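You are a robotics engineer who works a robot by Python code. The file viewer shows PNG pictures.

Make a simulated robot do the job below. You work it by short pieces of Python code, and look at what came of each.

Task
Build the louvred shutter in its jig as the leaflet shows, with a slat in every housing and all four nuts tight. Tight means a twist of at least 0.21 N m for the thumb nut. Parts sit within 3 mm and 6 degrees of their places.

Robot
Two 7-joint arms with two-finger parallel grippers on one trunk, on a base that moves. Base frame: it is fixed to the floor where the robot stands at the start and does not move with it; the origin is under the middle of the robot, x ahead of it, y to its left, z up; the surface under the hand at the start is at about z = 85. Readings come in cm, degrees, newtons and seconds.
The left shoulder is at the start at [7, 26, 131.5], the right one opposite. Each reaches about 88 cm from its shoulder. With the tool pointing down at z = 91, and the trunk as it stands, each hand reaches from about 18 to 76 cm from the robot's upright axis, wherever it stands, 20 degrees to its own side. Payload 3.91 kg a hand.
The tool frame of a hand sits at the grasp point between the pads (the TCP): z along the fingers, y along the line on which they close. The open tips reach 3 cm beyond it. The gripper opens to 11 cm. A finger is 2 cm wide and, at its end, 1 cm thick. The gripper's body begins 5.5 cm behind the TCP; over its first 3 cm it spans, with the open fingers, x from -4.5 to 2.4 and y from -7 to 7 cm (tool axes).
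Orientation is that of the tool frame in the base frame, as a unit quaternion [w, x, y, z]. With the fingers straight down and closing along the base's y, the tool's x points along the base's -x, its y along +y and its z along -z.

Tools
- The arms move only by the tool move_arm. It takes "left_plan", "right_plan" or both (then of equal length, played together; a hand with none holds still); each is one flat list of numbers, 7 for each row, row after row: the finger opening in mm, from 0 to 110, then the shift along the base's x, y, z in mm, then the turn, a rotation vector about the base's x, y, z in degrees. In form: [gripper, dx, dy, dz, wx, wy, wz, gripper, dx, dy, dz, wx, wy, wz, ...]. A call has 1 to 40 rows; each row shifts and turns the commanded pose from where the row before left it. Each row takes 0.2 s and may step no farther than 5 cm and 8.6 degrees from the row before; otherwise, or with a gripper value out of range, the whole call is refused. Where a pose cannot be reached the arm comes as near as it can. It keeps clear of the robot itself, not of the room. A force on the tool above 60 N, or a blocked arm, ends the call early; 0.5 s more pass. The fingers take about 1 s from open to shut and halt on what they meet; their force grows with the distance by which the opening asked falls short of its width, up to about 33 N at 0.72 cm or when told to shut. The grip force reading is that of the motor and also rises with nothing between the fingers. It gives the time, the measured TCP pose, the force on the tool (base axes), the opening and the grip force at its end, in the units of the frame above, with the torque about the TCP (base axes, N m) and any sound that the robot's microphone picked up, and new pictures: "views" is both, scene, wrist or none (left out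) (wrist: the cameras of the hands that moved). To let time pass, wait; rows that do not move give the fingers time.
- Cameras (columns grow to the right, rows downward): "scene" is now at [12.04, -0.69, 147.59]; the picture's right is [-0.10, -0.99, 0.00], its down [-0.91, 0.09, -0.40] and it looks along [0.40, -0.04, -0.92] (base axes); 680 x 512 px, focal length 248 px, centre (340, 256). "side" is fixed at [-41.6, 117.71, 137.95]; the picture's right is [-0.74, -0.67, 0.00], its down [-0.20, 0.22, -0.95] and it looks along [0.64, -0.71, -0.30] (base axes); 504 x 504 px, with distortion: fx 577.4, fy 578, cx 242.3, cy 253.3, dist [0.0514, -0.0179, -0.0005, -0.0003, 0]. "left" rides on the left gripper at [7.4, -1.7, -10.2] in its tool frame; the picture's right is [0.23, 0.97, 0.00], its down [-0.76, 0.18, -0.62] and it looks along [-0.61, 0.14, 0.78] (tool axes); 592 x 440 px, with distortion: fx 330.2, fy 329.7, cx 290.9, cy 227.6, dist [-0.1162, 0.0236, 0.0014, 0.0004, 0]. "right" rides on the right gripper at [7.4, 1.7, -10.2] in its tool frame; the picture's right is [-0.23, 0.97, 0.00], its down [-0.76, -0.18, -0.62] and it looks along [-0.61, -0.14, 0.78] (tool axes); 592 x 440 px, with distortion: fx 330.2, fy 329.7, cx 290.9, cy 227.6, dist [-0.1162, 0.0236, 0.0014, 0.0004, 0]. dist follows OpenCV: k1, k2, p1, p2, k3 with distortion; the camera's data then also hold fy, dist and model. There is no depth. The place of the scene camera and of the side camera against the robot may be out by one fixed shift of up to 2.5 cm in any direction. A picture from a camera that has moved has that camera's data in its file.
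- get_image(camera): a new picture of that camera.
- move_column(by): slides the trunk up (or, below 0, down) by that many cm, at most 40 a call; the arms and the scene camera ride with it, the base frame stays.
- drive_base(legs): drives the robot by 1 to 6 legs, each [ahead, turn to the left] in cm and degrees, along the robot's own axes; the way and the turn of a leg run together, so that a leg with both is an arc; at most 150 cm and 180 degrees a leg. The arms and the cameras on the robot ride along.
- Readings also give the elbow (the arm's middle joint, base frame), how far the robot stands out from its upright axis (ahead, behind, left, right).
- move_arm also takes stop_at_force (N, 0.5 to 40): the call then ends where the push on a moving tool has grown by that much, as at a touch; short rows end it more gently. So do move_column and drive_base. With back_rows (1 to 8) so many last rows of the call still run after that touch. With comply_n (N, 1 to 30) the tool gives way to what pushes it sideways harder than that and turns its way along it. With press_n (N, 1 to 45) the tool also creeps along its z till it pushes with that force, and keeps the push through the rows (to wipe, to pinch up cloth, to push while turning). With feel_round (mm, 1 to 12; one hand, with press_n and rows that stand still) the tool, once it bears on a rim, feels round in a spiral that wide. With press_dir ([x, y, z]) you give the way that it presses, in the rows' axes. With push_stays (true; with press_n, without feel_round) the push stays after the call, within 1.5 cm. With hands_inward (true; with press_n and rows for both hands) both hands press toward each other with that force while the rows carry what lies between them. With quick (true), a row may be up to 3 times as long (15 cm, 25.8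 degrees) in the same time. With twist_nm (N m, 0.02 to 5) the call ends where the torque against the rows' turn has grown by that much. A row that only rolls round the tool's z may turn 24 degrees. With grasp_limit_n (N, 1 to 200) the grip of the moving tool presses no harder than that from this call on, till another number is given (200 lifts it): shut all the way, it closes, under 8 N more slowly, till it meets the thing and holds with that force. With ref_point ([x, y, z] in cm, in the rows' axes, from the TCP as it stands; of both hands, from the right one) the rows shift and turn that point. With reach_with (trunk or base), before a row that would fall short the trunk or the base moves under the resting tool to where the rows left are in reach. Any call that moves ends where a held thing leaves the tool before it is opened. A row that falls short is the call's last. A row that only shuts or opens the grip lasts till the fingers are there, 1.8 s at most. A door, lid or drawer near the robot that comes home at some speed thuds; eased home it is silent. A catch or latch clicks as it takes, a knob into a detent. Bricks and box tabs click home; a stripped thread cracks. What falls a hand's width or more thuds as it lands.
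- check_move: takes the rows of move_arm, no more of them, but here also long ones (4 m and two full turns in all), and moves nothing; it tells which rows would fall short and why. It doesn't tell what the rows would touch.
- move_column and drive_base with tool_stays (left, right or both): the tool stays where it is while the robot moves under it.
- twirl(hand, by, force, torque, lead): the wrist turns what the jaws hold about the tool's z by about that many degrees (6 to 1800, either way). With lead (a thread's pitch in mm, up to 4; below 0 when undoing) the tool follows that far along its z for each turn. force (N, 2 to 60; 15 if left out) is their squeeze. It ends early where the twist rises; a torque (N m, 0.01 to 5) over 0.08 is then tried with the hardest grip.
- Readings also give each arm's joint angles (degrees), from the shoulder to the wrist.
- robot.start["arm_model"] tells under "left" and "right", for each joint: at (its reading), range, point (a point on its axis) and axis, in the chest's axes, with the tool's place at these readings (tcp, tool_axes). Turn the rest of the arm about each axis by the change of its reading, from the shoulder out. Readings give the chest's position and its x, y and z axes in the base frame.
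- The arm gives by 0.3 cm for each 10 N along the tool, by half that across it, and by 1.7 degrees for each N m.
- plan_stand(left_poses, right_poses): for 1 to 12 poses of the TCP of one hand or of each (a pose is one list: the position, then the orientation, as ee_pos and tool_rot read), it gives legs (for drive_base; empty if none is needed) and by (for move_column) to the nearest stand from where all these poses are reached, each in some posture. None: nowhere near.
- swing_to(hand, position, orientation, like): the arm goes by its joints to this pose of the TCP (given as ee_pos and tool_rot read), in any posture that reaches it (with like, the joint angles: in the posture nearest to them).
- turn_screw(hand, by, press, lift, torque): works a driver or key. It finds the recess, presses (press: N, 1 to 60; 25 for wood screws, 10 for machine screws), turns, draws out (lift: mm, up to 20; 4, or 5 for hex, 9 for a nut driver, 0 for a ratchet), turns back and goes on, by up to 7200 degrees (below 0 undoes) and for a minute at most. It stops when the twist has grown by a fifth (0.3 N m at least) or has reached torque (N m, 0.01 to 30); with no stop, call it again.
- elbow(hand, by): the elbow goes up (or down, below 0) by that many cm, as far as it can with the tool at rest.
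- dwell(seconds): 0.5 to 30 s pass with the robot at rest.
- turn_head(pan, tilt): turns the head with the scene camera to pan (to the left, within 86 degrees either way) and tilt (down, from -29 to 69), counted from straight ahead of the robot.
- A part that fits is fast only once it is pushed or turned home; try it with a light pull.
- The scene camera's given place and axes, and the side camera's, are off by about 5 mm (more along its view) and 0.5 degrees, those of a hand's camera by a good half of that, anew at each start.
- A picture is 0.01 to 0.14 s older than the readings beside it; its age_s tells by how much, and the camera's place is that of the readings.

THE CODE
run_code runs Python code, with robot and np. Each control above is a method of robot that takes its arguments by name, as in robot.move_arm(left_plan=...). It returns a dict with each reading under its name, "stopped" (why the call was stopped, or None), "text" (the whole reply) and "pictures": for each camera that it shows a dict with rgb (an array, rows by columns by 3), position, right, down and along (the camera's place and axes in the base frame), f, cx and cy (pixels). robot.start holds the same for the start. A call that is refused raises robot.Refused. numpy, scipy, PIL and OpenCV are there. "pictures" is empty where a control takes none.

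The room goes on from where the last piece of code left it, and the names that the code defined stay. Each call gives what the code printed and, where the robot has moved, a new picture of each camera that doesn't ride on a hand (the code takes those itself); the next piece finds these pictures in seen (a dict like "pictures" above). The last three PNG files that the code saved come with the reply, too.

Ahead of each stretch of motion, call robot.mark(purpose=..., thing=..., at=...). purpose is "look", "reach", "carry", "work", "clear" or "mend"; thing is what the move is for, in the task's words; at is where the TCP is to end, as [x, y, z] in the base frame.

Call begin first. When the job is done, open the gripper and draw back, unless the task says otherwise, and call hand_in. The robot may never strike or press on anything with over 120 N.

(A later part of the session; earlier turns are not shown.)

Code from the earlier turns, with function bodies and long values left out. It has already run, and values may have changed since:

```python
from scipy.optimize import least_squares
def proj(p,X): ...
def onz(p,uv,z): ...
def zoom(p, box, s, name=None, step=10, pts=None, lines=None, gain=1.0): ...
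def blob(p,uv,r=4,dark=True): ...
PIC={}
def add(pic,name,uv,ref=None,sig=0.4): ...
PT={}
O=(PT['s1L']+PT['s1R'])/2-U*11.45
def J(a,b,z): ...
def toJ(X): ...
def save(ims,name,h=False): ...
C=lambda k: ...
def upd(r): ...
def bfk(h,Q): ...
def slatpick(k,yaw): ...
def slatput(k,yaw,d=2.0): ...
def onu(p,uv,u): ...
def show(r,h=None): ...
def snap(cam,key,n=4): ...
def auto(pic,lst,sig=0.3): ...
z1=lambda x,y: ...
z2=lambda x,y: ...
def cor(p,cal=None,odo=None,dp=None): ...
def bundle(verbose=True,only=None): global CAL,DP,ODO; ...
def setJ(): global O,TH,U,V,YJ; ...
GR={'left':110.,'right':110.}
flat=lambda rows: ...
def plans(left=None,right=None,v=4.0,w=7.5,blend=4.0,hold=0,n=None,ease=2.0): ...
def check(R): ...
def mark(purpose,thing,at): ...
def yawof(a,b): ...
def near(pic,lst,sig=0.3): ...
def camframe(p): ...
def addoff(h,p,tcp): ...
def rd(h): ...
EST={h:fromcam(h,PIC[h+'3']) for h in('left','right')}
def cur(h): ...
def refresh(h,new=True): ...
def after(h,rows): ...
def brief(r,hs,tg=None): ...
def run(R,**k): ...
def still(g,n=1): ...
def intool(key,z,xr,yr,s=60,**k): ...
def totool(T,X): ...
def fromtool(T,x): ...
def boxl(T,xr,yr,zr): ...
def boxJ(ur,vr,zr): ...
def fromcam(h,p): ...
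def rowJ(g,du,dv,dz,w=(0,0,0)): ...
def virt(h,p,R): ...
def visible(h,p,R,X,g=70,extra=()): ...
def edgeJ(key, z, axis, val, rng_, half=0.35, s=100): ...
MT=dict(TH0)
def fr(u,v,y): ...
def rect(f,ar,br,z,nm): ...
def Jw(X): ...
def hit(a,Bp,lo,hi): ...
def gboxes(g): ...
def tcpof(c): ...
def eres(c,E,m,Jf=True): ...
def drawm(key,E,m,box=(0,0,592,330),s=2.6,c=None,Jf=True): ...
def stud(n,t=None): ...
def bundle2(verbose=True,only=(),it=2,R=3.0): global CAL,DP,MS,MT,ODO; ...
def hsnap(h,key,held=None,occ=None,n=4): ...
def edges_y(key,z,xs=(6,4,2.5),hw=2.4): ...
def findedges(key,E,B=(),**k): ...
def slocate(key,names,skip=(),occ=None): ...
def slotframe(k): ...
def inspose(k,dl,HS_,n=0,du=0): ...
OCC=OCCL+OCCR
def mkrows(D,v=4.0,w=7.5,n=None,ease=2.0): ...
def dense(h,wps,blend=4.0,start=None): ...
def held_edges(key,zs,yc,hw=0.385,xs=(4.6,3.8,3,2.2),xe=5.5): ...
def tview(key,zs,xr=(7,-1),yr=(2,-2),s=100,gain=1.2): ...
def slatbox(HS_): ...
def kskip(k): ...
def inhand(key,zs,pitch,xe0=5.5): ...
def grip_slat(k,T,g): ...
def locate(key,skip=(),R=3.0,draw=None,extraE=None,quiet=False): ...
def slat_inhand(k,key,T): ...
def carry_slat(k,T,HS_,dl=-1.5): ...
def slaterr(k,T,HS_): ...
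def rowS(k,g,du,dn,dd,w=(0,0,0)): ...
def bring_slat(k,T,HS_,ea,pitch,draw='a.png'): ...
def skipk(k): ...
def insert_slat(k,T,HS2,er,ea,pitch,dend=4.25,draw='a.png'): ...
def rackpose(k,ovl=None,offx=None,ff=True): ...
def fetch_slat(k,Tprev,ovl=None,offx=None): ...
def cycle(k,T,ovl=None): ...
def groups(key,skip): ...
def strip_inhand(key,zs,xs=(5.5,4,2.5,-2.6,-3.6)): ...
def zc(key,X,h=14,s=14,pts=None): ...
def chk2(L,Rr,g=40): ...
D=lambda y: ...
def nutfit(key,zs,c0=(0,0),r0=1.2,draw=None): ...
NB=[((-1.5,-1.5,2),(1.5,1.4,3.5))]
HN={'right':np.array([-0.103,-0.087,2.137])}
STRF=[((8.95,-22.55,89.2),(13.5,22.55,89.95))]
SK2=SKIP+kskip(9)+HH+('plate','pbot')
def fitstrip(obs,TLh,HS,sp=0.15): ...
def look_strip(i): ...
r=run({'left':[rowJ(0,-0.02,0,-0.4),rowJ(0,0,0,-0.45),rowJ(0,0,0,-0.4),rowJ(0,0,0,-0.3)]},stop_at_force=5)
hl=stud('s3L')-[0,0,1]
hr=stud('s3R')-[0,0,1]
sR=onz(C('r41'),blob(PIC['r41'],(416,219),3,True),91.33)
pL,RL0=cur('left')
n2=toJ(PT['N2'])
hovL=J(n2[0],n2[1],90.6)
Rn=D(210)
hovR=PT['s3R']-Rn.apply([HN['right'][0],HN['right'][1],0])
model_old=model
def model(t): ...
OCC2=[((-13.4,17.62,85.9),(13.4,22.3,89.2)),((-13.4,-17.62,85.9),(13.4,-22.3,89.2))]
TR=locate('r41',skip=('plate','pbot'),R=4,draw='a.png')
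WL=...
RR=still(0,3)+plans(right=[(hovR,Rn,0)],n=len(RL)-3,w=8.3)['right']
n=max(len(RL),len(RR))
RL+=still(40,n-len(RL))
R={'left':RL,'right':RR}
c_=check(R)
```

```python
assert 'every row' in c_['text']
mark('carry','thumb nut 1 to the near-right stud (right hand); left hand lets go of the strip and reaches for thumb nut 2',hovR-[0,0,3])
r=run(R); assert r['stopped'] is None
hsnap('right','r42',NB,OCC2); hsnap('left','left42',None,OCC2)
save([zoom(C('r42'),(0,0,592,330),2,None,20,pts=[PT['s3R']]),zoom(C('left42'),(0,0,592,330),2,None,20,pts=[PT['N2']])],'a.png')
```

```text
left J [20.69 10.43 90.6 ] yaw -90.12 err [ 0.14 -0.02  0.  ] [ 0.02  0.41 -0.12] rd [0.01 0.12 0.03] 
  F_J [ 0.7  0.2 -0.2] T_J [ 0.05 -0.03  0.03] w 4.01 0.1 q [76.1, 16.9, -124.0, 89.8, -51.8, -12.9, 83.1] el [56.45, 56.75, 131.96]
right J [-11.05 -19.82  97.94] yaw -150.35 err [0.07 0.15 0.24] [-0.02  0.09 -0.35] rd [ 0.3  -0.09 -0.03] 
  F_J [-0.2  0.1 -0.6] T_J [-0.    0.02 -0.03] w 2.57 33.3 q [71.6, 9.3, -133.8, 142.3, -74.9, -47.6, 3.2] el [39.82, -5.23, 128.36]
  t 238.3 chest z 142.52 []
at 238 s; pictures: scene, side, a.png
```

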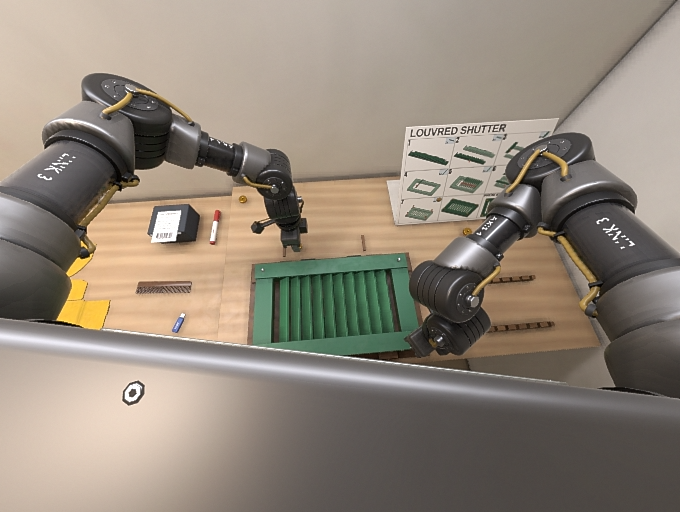

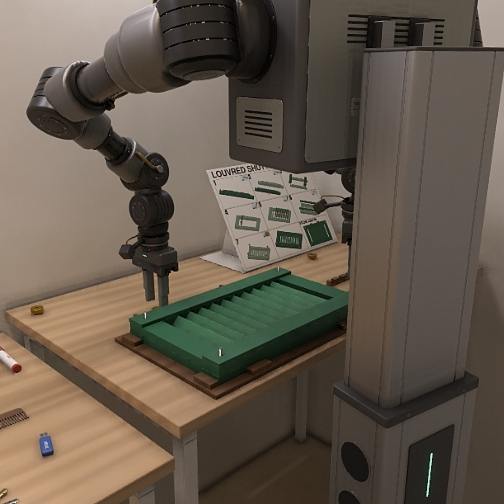

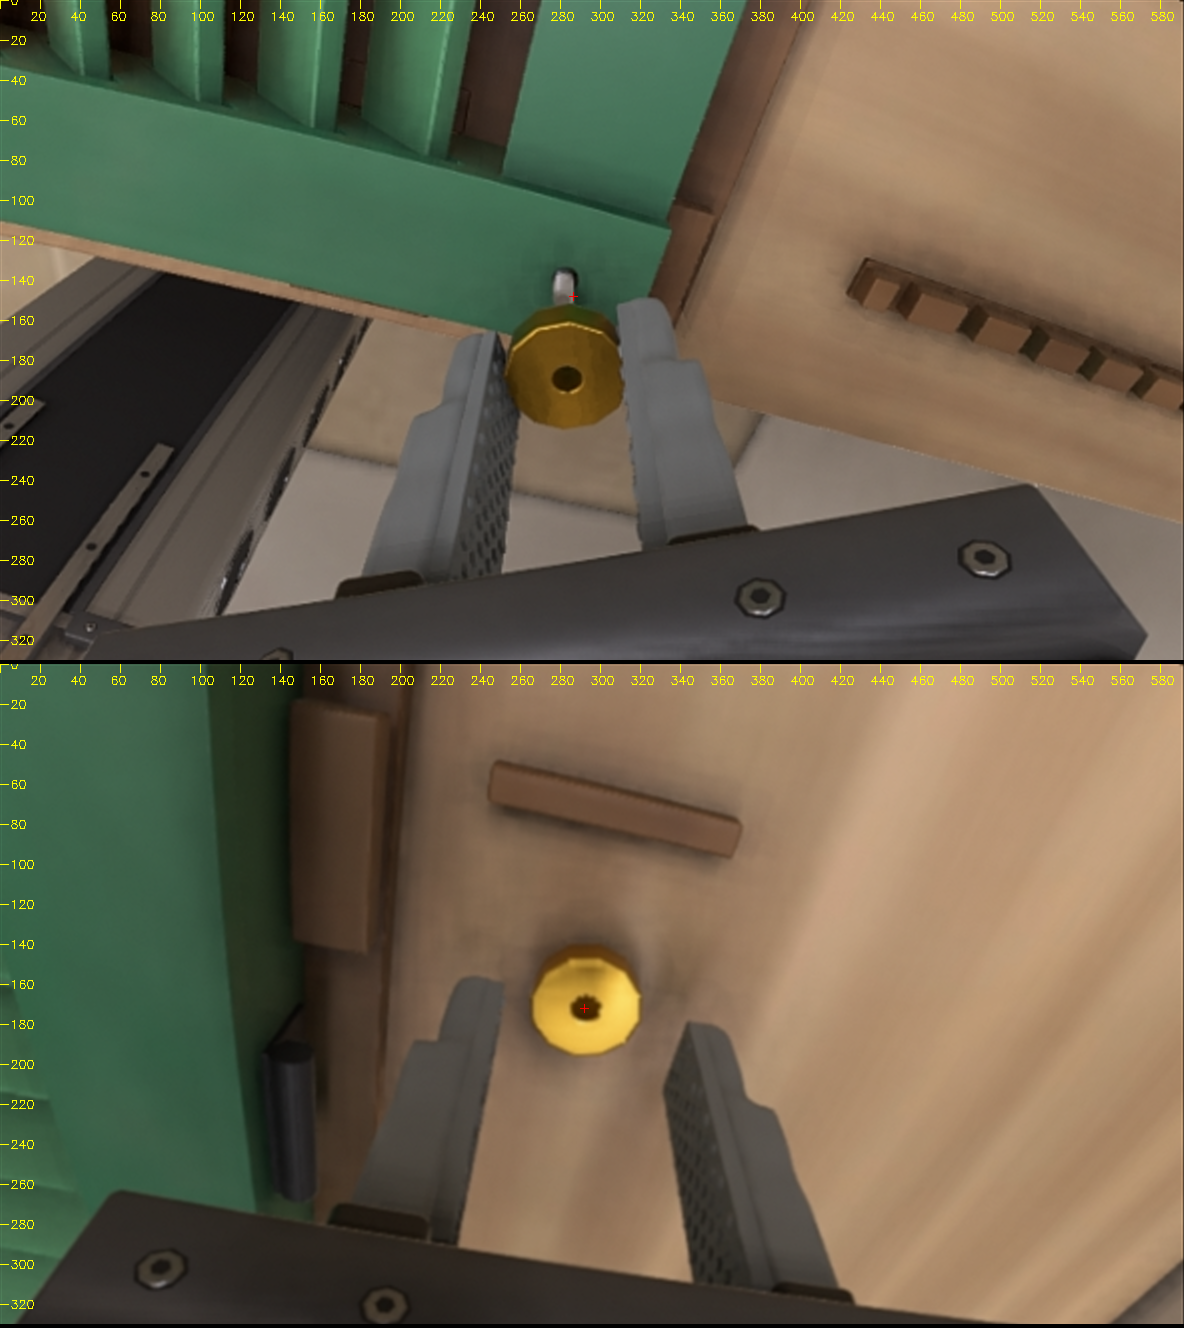

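```python
TR=locate('r42',skip=('plate','pbot'),R=6,draw='b.png')
save([zoom(C('r42'),(262,122,302,162),20,None,5,pts=[PT['s3R'],PT['s3R']-[0,0,1.41]],gain=1.3)],'a.png')
nf=nutfit('r42',HN['right'][2],(-0.1,-0.1),1.3)
print('stud in tool',totool(TR,PT['s3R']).round(2),totool(TR,PT['s3R']-[0,0,1.41]).round(2))
TL=tcpof(C('left42')); zsn=TL[0][2]-86.3; c0=totool(TL,onz(C('left42'),(293,171.5),86.3)); print(c0); nfL=nutfit('left42',zsn,c0[:2],1.3)
```

```text
r42 edges 40 med 0.2 dp [-0.08 -0.22 -0.09 -0.04  0.01 -0.2 ] sd [0.03 0.02 0.05 0.11 0.11 0.13] TCP J [-11.11 -20.04  97.85]
   hole [-0.104 -0.088  0.326] res 0.006
   rim [-0.095 -0.089  1.355  1.682] res 0.009
stud in tool [-0.06 -0.16  6.52] [-0.05 -0.16  7.93]
[ 0.05785897 -0.06934656  4.30137443]
   hole [ 0.024 -0.074  0.356] res 0.013
   rim [  0.025  -0.073   1.295 -13.776] res 0.009
at 238 s; pictures: b.png, a.png
```

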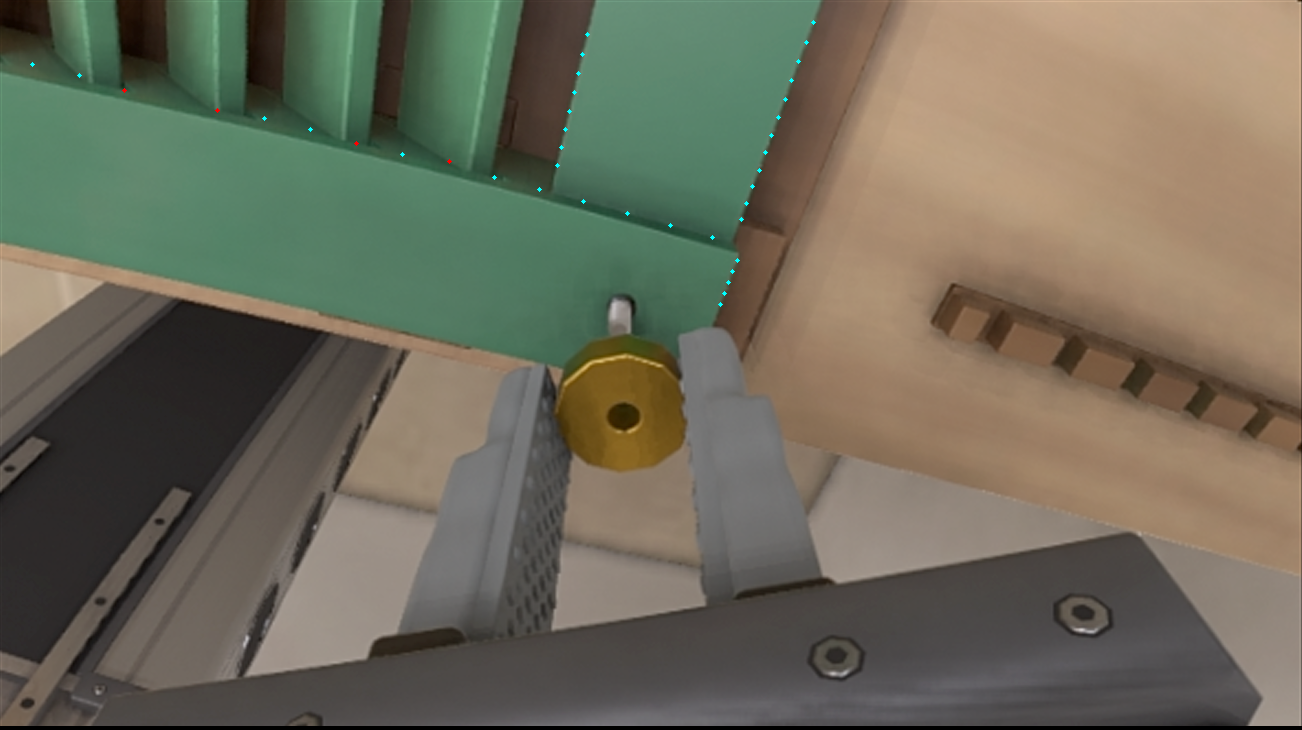

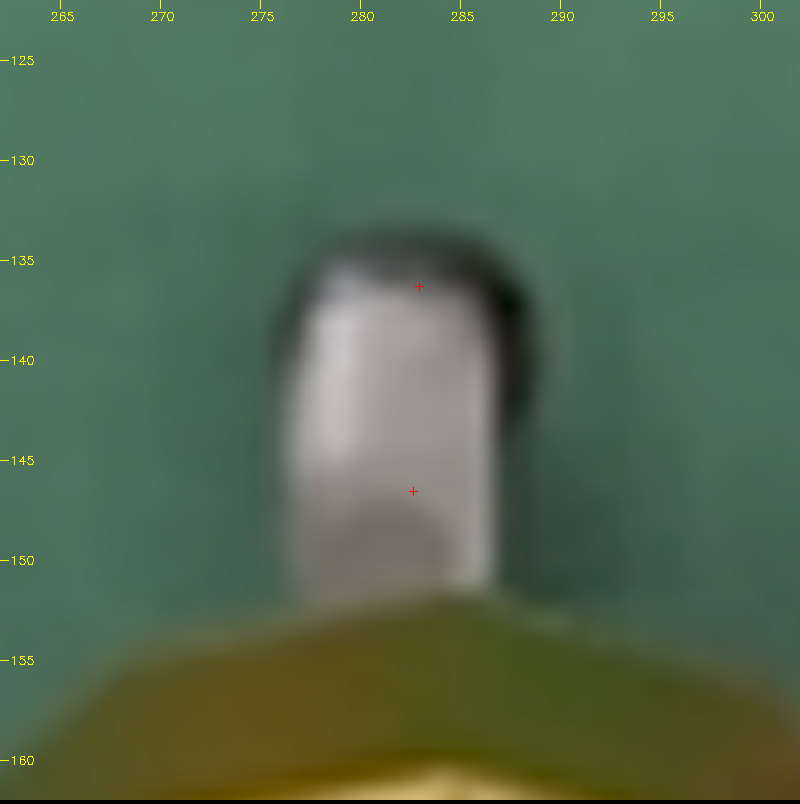

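```python
add('r42','s3R',(281.3,150.6),None,0.25)
TR=locate('r42',skip=('plate','pbot'),R=2.5,draw='b.png'); print(proj(C('r42'),PT['s3R']))
X=onz(C('r42'),(281.3,150.6),91.33); print('stud in tool',totool(TR,X).round(2),'tool z axis',toJ(TR[1].apply([0,0,1])+O).round(4))
nb=fromtool(TR,[HN['right'][0],HN['right'][1],3.39]); print('nut bottom',toJ(nb).round(2),'stud',toJ(X).round(2))
```

```text
r42 edges 53 med 0.14 dp [ 0.13 -0.24 -0.17 -0.06 -0.03 -0.39] sd [0.03 0.02 0.05 0.12 0.11 0.09] TCP J [-10.91 -20.04  97.77]
[281.56601174 150.5821079 ]
stud in tool [-0.24 -0.28  6.44] tool z axis [-0.0009 -0.0015 -1.    ]
nut bottom [-11.04 -20.02  94.38] stud [-11.26 -19.93  91.33]
at 238 s; pictures: b.png
```

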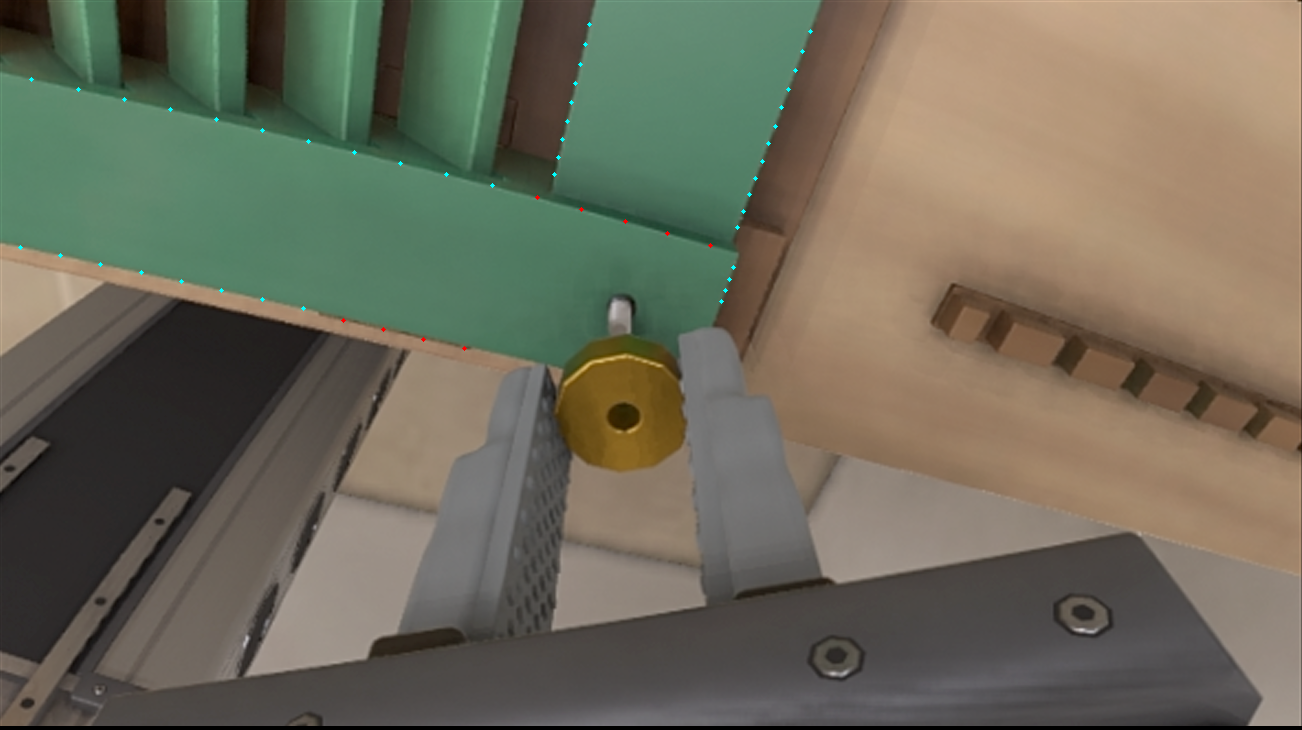

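```python
def fitpart(key,names,pref,R=2):
    for rep in range(2):
        E,B=model(MT); skip=tuple({e[0] for e in E if not e[0].startswith(pref)}); m=findedges(key,E,B,skip=skip,thr=3,R=R); c=C(key); x0=np.array([MT[n] for n in names])
        def f(x):
            t=dict(MT,**dict(zip(names,x))); return np.r_[eres(c,model(t)[0],m)/0.5,(x-x0)/0.1]
        s=least_squares(f,x0,loss='cauchy',f_scale=1.5); MT.update(zip(names,s.x))
    print(dict(zip(names,s.x.round(3))),np.median(abs(s.fun)).round(2))
fitpart('r42',['Tu','Tv','Ty'],'T'); fitpart('r42',['Rv','Ry'],'R')
RR=[rowJ(0,-0.1,0.04,-0.7),rowJ(0,-0.1,0.04,-1.0),rowJ(0,0,0,-0.7),rowJ(0,0,0,-0.25)]+still(0,1)
RL=[rowJ(40,-0.04,0,-0.6,(0,0,5)),rowJ(38,0,0,-0.7,(0,0,5)),rowJ(36,0,0,-0.6,(0,0,3.8)),rowJ(34,0,0,-0.25)]+still(0,1)
R={'left':RL,'right':RR}; c_=check(R); assert 'every row' in c_['text']
mark('carry','thumb nut 1 onto the near-right stud (right hand); left hand grips thumb nut 2',J(-11.15,-20,94.7))
r=run(R)
hsnap('right','r43',NB,OCC2); hsnap('left','left43',NB,OCC2)
TR=locate('r43',skip=('plate','pbot'),R=2.5,draw='a.png')
nb=fromtool(TR,[HN['right'][0],HN['right'][1],3.39]); print('nut bottom',toJ(nb).round(2),'stud',toJ(PT['s3R']).round(2))
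TL=tcpof(C('left43')); zsn=TL[0][2]-86.3; print(zsn); nfL=nutfit('left43',zsn,(0,-0.03),1.3,draw='b.png')
```

```text
{'Tu': np.float64(-11.269), 'Tv': np.float64(0.045), 'Ty': np.float64(0.168)} 0.28
{'Rv': np.float64(-19.924), 'Ry': np.float64(-0.126)} 0.13
5 rows: every row is in reach
left J [20.54 10.39 88.47] yaw -76.38 err [-0.11 -0.04  0.01] [ 0.09 -0.29 -0.06] rd [-0.04 -0.    0.03] 
  F_J [0.7 1.  1. ] T_J [ 0.   -0.01  0.04] w 2.57 32.9 q [72.0, 17.0, -121.3, 86.2, -52.3, -14.9, 93.4] el [55.32, 57.44, 129.58]
right J [-11.22 -19.87  95.18] yaw -150.3 err [ 0.03 -0.13 -0.11] [-0.03 -0.08  0.05] rd [ 0.18  0.01 -0.06] 
  F_J [ 0.1  0.5 -0.5] T_J [-0.02 -0.03  0.  ] w 2.57 32.9 q [67.2, 12.9, -132.7, 136.9, -72.6, -49.5, -5.6] el [37.89, -6.92, 126.07]
  t 240.2 chest z 142.52 []
r43 edges 48 med 0.07 dp [ 0.04 -0.12 -0.13 -0.02  0.   -0.07] sd [0.02 0.01 0.04 0.1  0.11 0.08] TCP J [-11.17 -19.98  95.05]
nut bottom [-11.3  -19.96  91.66] stud [-11.25 -19.94  91.33]
2.1650458838581272
   hole [ 0.076 -0.03   0.327] res 0.006
   rim [ 0.114 -0.024  1.302  1.781] res 0.015
at 240 s; pictures: scene, side, a.png, b.png
```

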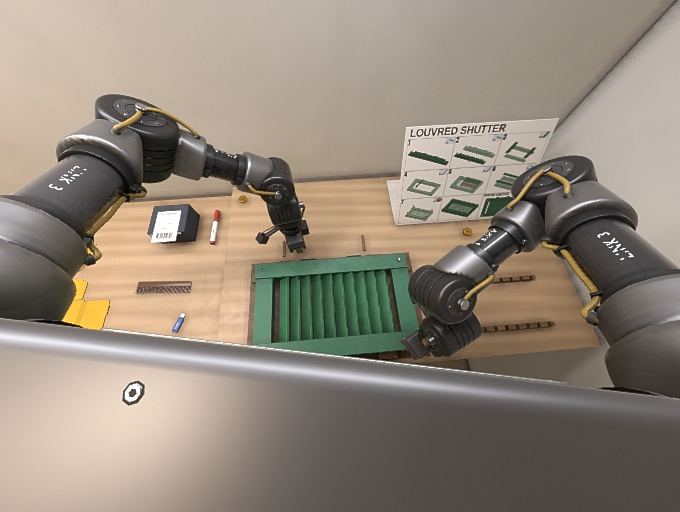

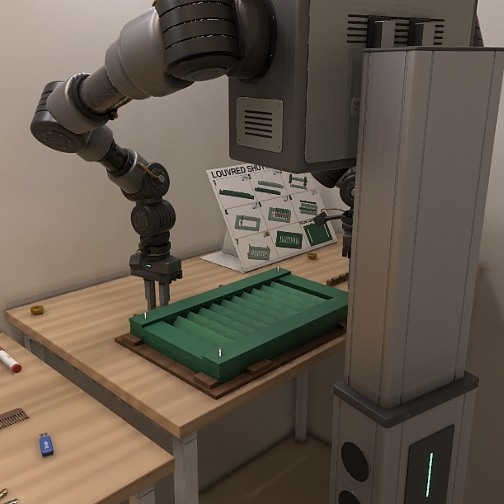

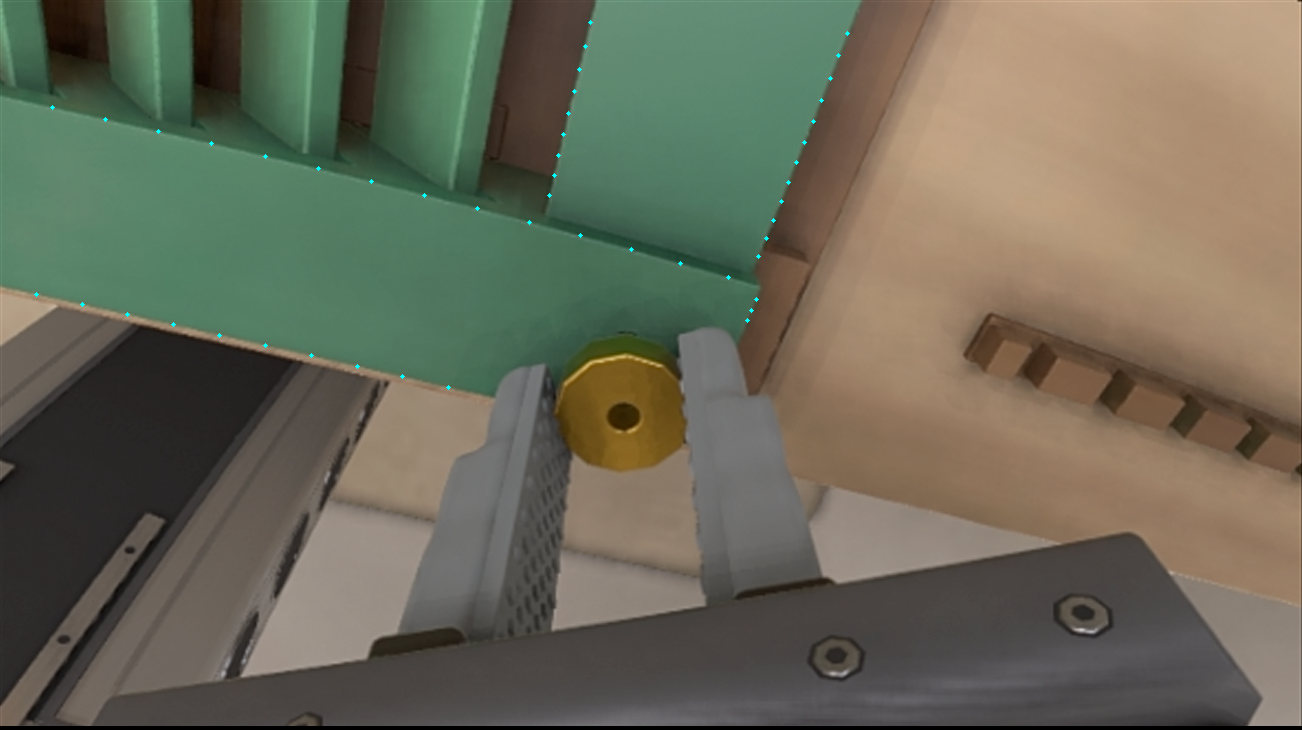

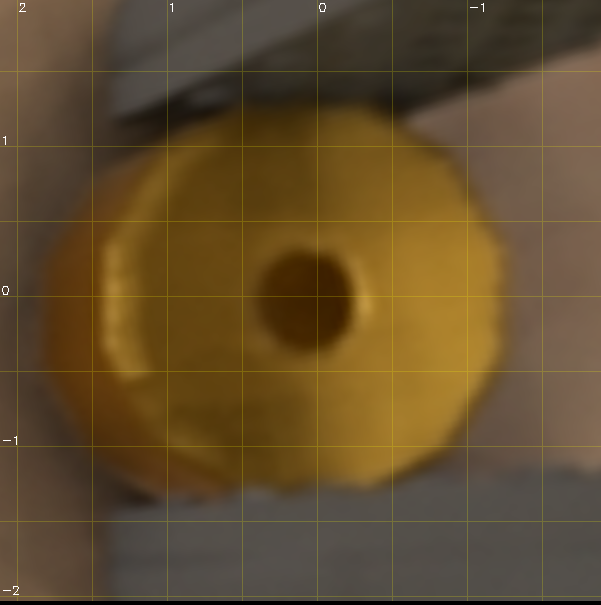

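```python
HN['left']=np.array([0.08,-0.03,2.165])
mark('carry','thumb nut 1 onto the near-right stud',J(-11.13,-19.97,94.4))
r=run({'right':[rowJ(0,0.04,0.01,-0.2)]+[rowJ(0,0,0,-0.15)]*6},stop_at_force=3)
def nutstate(h,key,st,draw='a.png'):
    hsnap(h,key,NB,OCC2); T=locate(key,skip=('plate','pbot'),R=2.5,draw=draw)
    nb=fromtool(T,[HN[h][0],HN[h][1],HN[h][2]+1.25]); print('nut bottom',toJ(nb).round(2),'stud',toJ(PT[st]).round(2),'tilt',np.degrees(toJ(T[1].apply([0,0,1])+O)[:2]).round(2)); return T
TR=nutstate('right','r44','s3R'); nf=nutfit('r44',HN['right'][2],(-0.1,-0.1),1.3)
```

```text
right J [-11.18 -19.84  94.15] yaw -150.38 err [0.   0.02 0.08] [-0.01 -0.03 -0.08] rd [ 0.07  0.04 -0.1 ] 
  F_J [-0.1 -0.2 -0.8] T_J [-0.05  0.02  0.02] w 2.53 32.9 q [65.7, 14.6, -132.0, 134.6, -71.1, -50.0, -9.9] el [36.92, -8.13, 125.39]
  t 242.0 chest z 142.52 []
r44 edges 48 med 0.07 dp [ 0.03 -0.13 -0.15 -0.02 -0.   -0.03] sd [0.02 0.01 0.03 0.1  0.1  0.08] TCP J [-11.15 -19.97  94.  ]
nut bottom [-11.28 -19.95  90.61] stud [-11.25 -19.94  91.33] tilt [ 0.03 -0.09]
   hole [-0.102 -0.088  0.327] res 0.006
   rim [-0.097 -0.087  1.355  1.698] res 0.012
at 242 s; pictures: scene, side, a.png
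```

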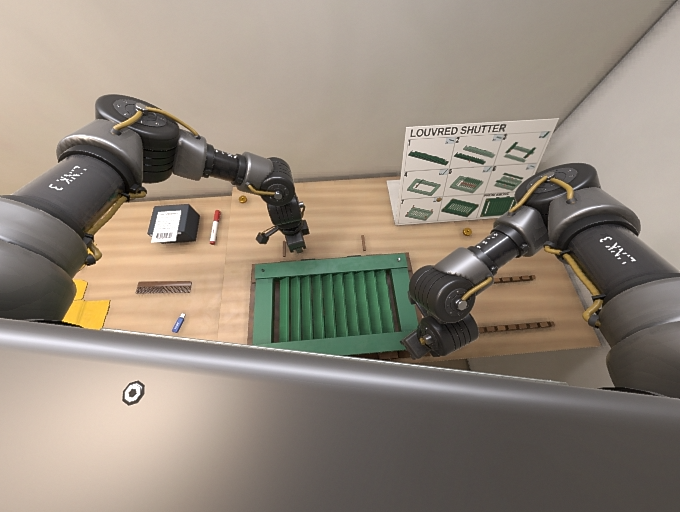

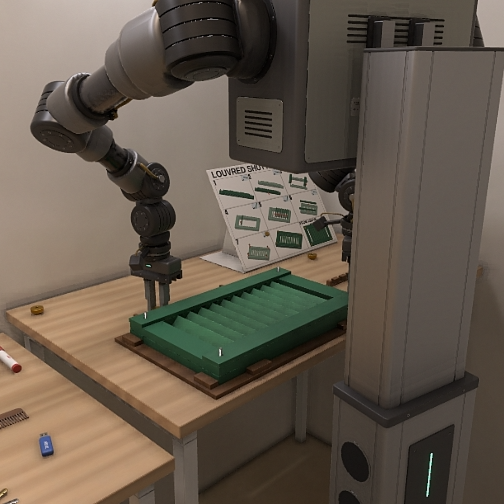

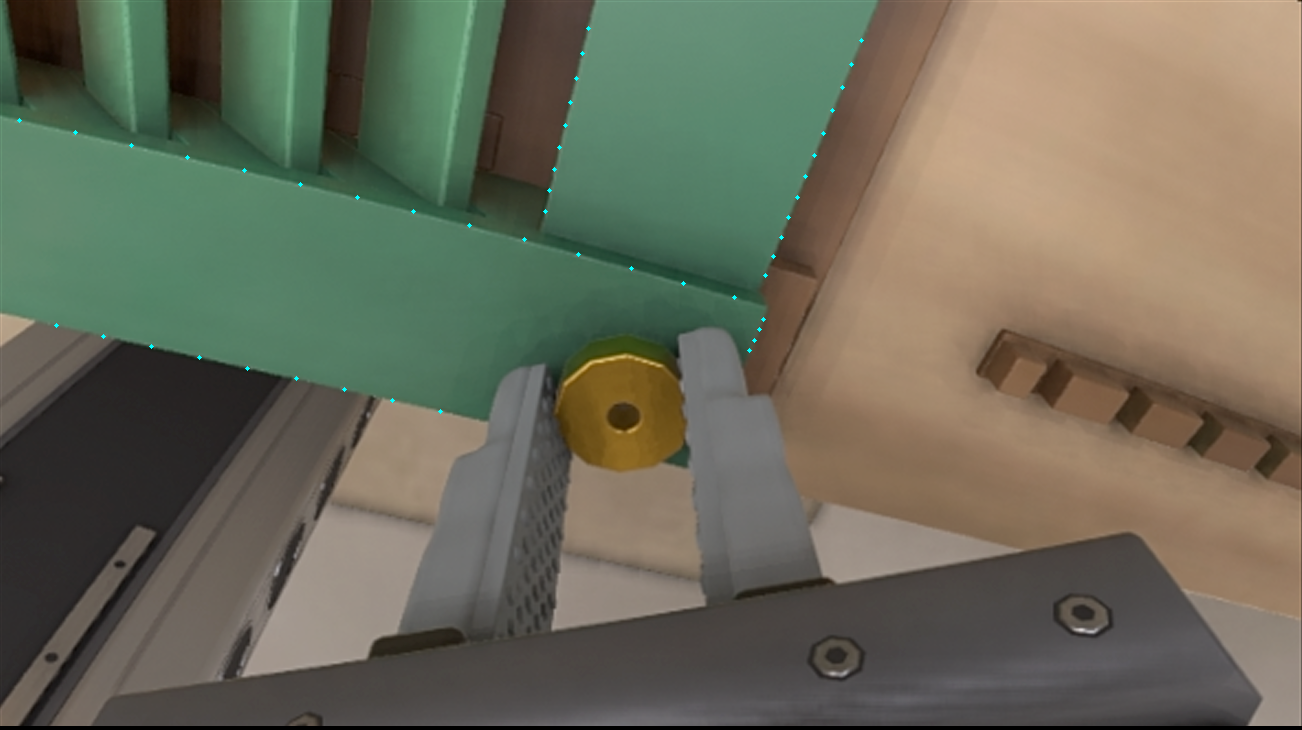

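```python
r=run({'right':[rowJ(0,0,0,-0.12)]*6},stop_at_force=3)
TR=nutstate('right','r45','s3R'); nf=nutfit('r45',HN['right'][2],(-0.1,-0.1),1.3,draw='b.png')
```

```text
right J [-11.07 -19.93  93.91] yaw -150.43 err [ 0.11 -0.09  0.47] [-0.13 -0.01 -0.04] rd [ 0.13 -0.04  0.04] 
  F_J [-0.1  0.3  0.3] T_J [-0.06 -0.01  0.01] w 2.52 33.3 q [65.5, 14.7, -132.0, 134.3, -71.0, -50.1, -10.3] el [36.98, -7.89, 125.13]
  t 243.1 chest z 142.42 ["stopped in row 3 (right hand): the force on the tool changed by as much as was asked; the commanded pose now lies on the row's line, as far along as the tool got"]
r45 edges 50 med 0.08 dp [-0.1  -0.01 -0.11 -0.03 -0.01 -0.07] sd [0.02 0.01 0.03 0.1  0.1  0.08] TCP J [-11.17 -19.94  93.8 ]
nut bottom [-11.3  -19.93  90.41] stud [-11.25 -19.94  91.33] tilt [ 0.05 -0.22]
   hole [-0.129 -0.086  0.324] res 0.005
   rim [-0.129 -0.082  1.359  6.986] res 0.011
at 243 s; pictures: scene, side, a.png, b.png
```

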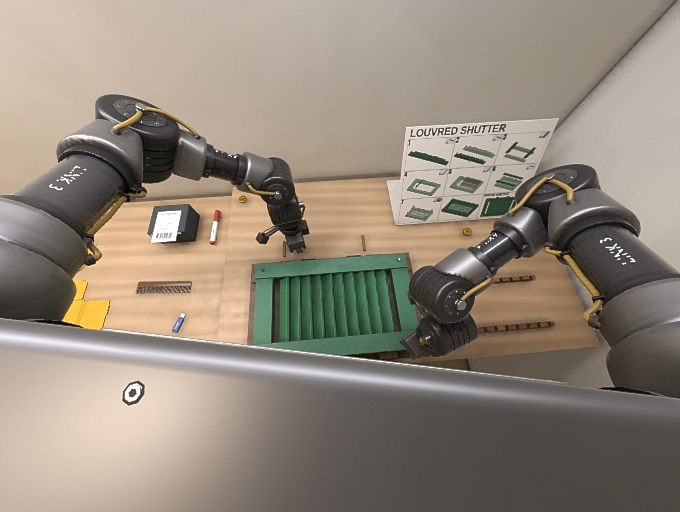

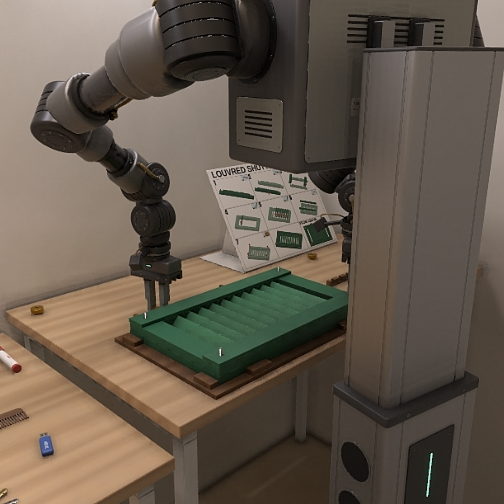

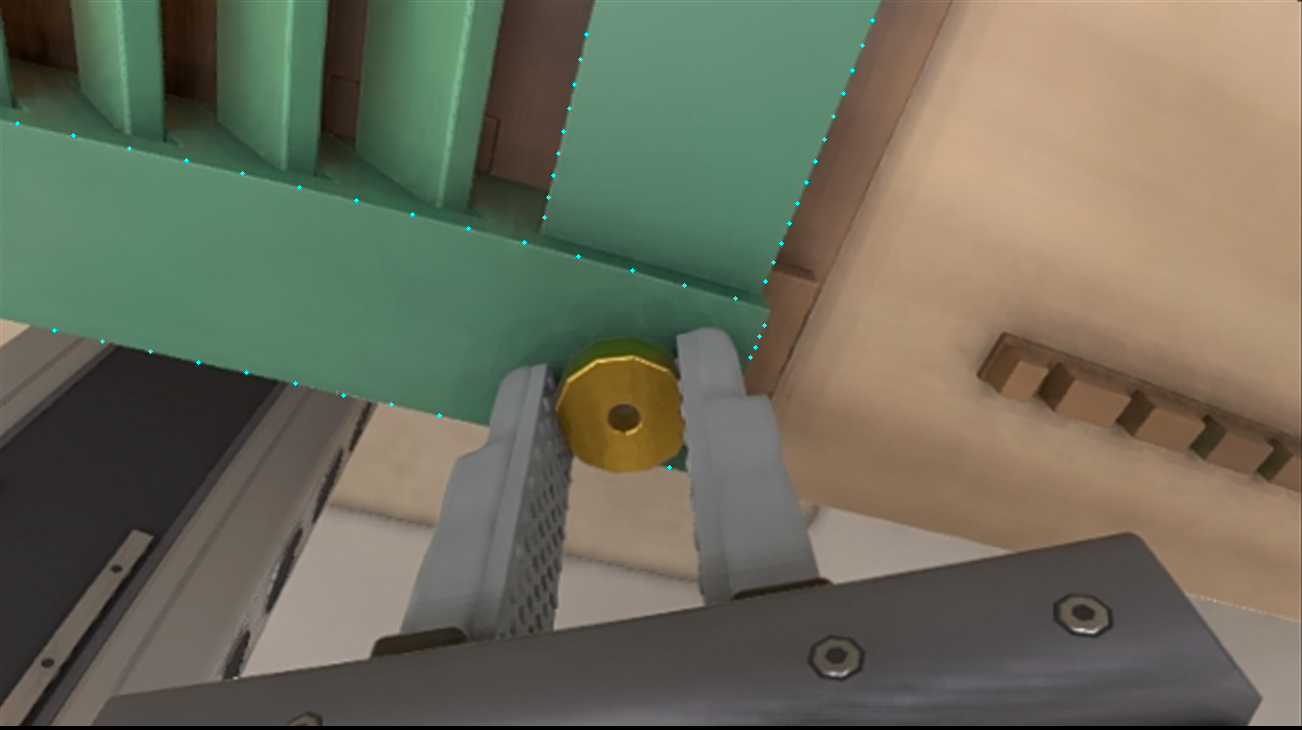

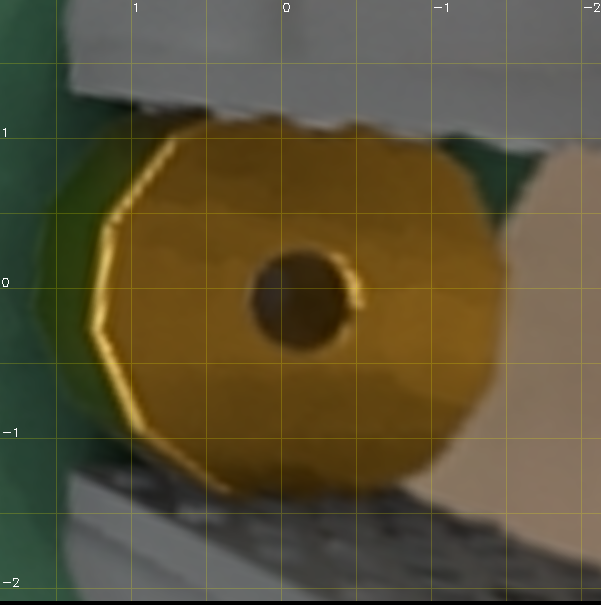

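```python
mark('work','screw thumb nut 1 down on the near-right stud',J(-11.15,-19.95,93.35))
r=upd(robot.twirl(hand='right',by=720,force=15,torque=0.3,lead=1.0)); refresh('right'); brief(r,['right']); GR['right']=r['right_gripper_width']*10
hsnap('right','r46',NB,OCC2); TR=locate('r46',skip=('plate','pbot'),R=4,draw='a.png')
```

```text
right J [-11.21 -20.03  93.66] yaw -150.77  
  F_J [ 0.5 -0.1  0. ] T_J [ 0.   -0.01  0.  ] w 3.91 0.0 q [57.7, 20.0, -119.9, 133.8, -84.4, -49.2, -10.0] el [33.54, -10.16, 121.62]
  t 290.3 chest z 142.41 ['left_mean force: [-0.1, 0.22, 0.12]', 'right_mean force: [-0.2, -0.1, 0.1]', 'fingers rolled: 720.0', 'strokes: 6']
r46 edges 46 med 0.09 dp [-0.06  0.02 -0.11 -0.03 -0.01 -0.21] sd [0.02 0.01 0.03 0.1  0.1  0.1 ] TCP J [-11.27 -20.01  93.56]
at 290 s; pictures: scene, side, a.png
```

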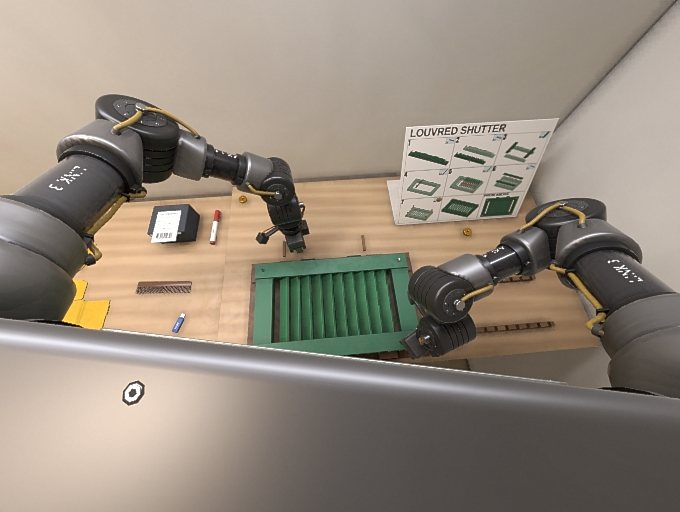

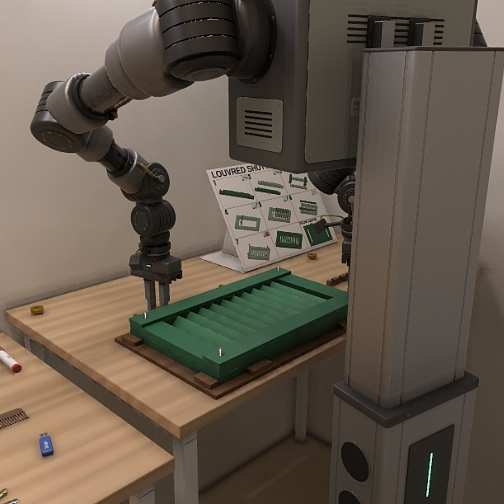

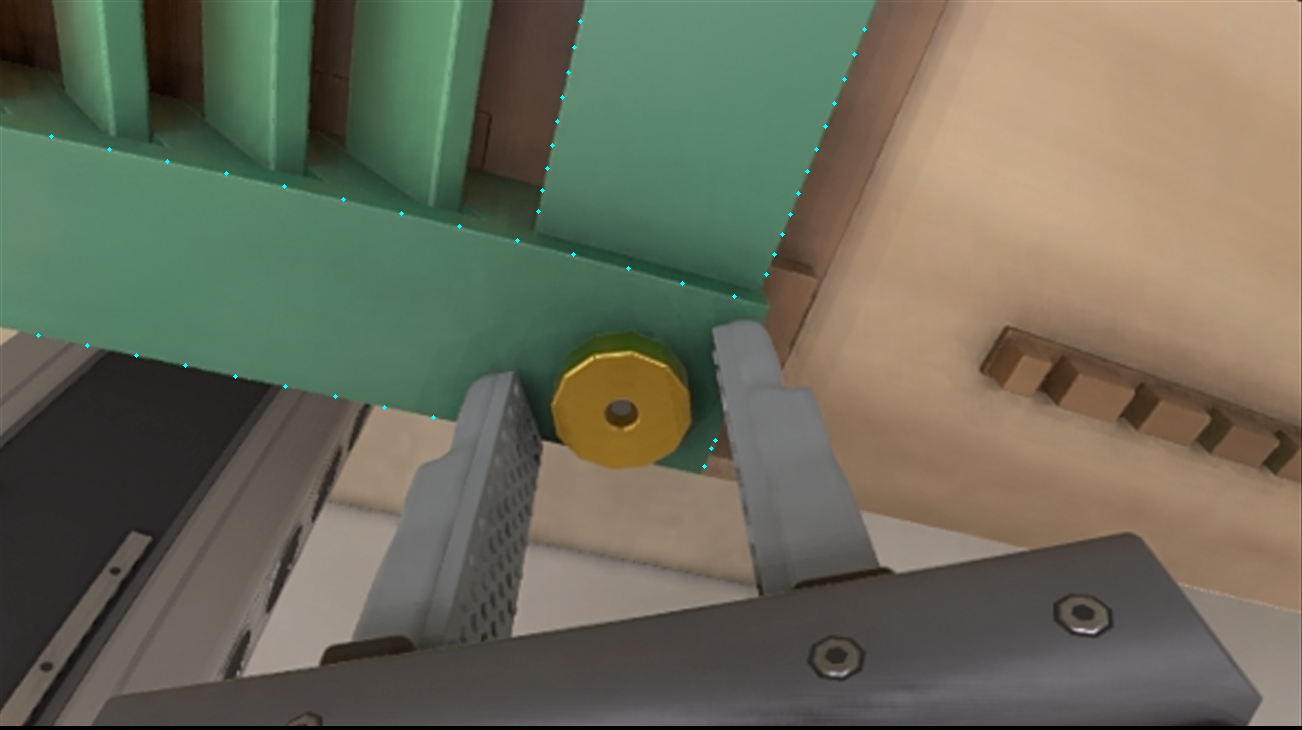

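```python
def nuttop(h,key,st,draw=None):
    T=tcpof(C(key)); s=totool(T,PT[st]); zs=HN[h][2]
    nf=nutfit(key,zs,s[:2],1.33,draw=draw); X=fromtool(T,[*nf['hole'][:2],zs]); c=C(key)['position']; d=X-c
    t=((PT[st]-c)[:2]@d[:2])/(d[:2]@d[:2]); P=c+t*d; print('  nut top J',toJ(P).round(2),' stud in tool',s.round(2),'rim/scale z',round(c[2]-(c[2]-X[2])*1.357/nf['rim'][2],2)); return P
P1=nuttop('right','r45','s3R'); P2=nuttop('right','r46','s3R','a.png'); print(r['text'])
```

```text
hole [-0.129 -0.086  0.324] res 0.004
   rim [-0.129 -0.082  1.361  7.184] res 0.012
  nut top J [-11.26 -19.92  91.78]  stud in tool [-0.06 -0.05  2.47] rim/scale z 91.7
   hole [-0.022 -0.111  0.329] res 0.006
   rim [-0.025 -0.108  1.366  7.476] res 0.007
  nut top J [-11.25 -19.92  91.58]  stud in tool [ 0.07 -0.07  2.23] rim/scale z 91.5
clock: 290.3
left_ee_pos: [54.98, 38.7, 88.5]
left_tool_rot: [0.0, 0.644, 0.765, 0.0]
left_contact_force: [-0.4, -0.4, -0.4]
left_mean force: [-0.1, 0.22, 0.12]
left_wrist_torque: [0.01, 0.0, -0.01]
left_gripper_width: 2.56
left_finger_force: 33.0
left_joint angles: [72.0, 17.0, -121.3, 86.2, -52.3, -14.9, 93.4]
left_elbow: [55.57, 57.3, 129.36]
right_ee_pos: [21.6, 10.45, 93.71]
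right_tool_rot: [0.004, 0.975, 0.22, -0.006]
right_contact_force: [0.5, -0.1, 0.0]
right_mean force: [-0.2, -0.1, 0.1]
right_wrist_torque: [0.0, -0.01, 0.0]
right_gripper_width: 3.91
right_finger_force: 0.0
right_joint angles: [57.7, 20.0, -119.9, 133.8, -84.4, -49.2, -10.0]
right_elbow: [33.54, -10.16, 121.62]
trunk travel left (down, up): [-93.5, 0.5]
robot x, y, heading: [6.45, 34.49, -14.3]
stands out: [53.6, 28.4, 42.5, 44.2]
chest position: [6.67, 34.35, 142.41]
chest axes: [[0.9681, -0.2504, -0.0002], [0.2504, 0.9681, 0.0], [0.0002, 0.0, 1.0]]
head pan, tilt: [6.1, 67.1]
stops so far: 1
fingers rolled: 720.0
strokes: 6
at 290 s; pictures: a.png
```

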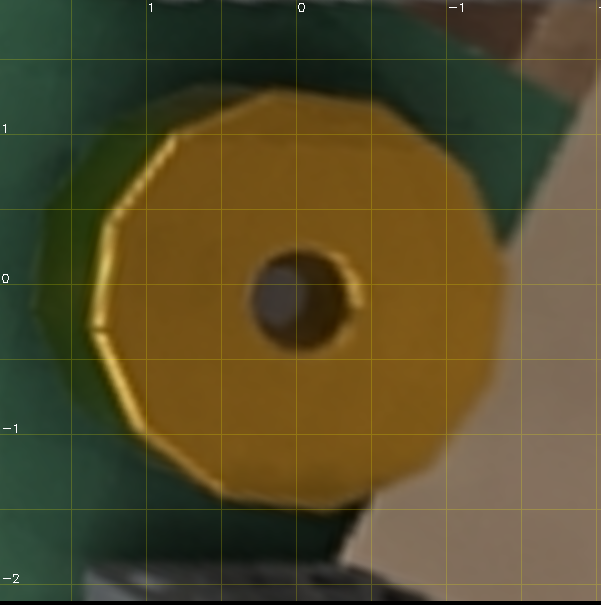

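```python
r=upd(robot.twirl(hand='right',by=1800,force=15,torque=0.3,lead=1.0)); refresh('right'); brief(r,['right']); GR['right']=r['right_gripper_width']*10
hsnap('right','r47',NB,OCC2); TR=locate('r47',skip=('plate','pbot'),R=4,draw='a.png'); P2=nuttop('right','r47','s3R','b.png')
```

```text
right J [-11.19 -19.81  93.42] yaw 116.64  
  F_J [ 0.2 -0.7 -0.6] T_J [-0.04 -0.04  0.01] w 4.03 0.0 q [57.3, 20.6, -119.0, 133.2, -83.9, -48.7, 80.7] el [32.54, -10.03, 121.57]
  t 349.9 chest z 142.41 ['left_mean force: [-0.04, 0.22, 0.19]', 'right_mean force: [-0.08, -0.07, 0.38]', 'fingers rolled: 780.0', 'strokes: 7', 'stopped: it turns too hard, or the strokes slip, at about 0.28 N m']
r47 edges 71 med 0.2 dp [-0.13 -0.11  0.    0.02 -0.02  0.11] sd [0.01 0.02 0.04 0.11 0.1  0.08] TCP J [-11.32 -19.92  93.42]
   hole [ 0.012 -0.047  0.197] res 0.01
   rim [ -0.01   -0.073   1.305 -10.176] res 0.008
  nut top J [-11.3  -19.95  91.32]  stud in tool [ 0.04 -0.09  2.09] rim/scale z 90.79
at 350 s; pictures: scene, side, a.png, b.png
```

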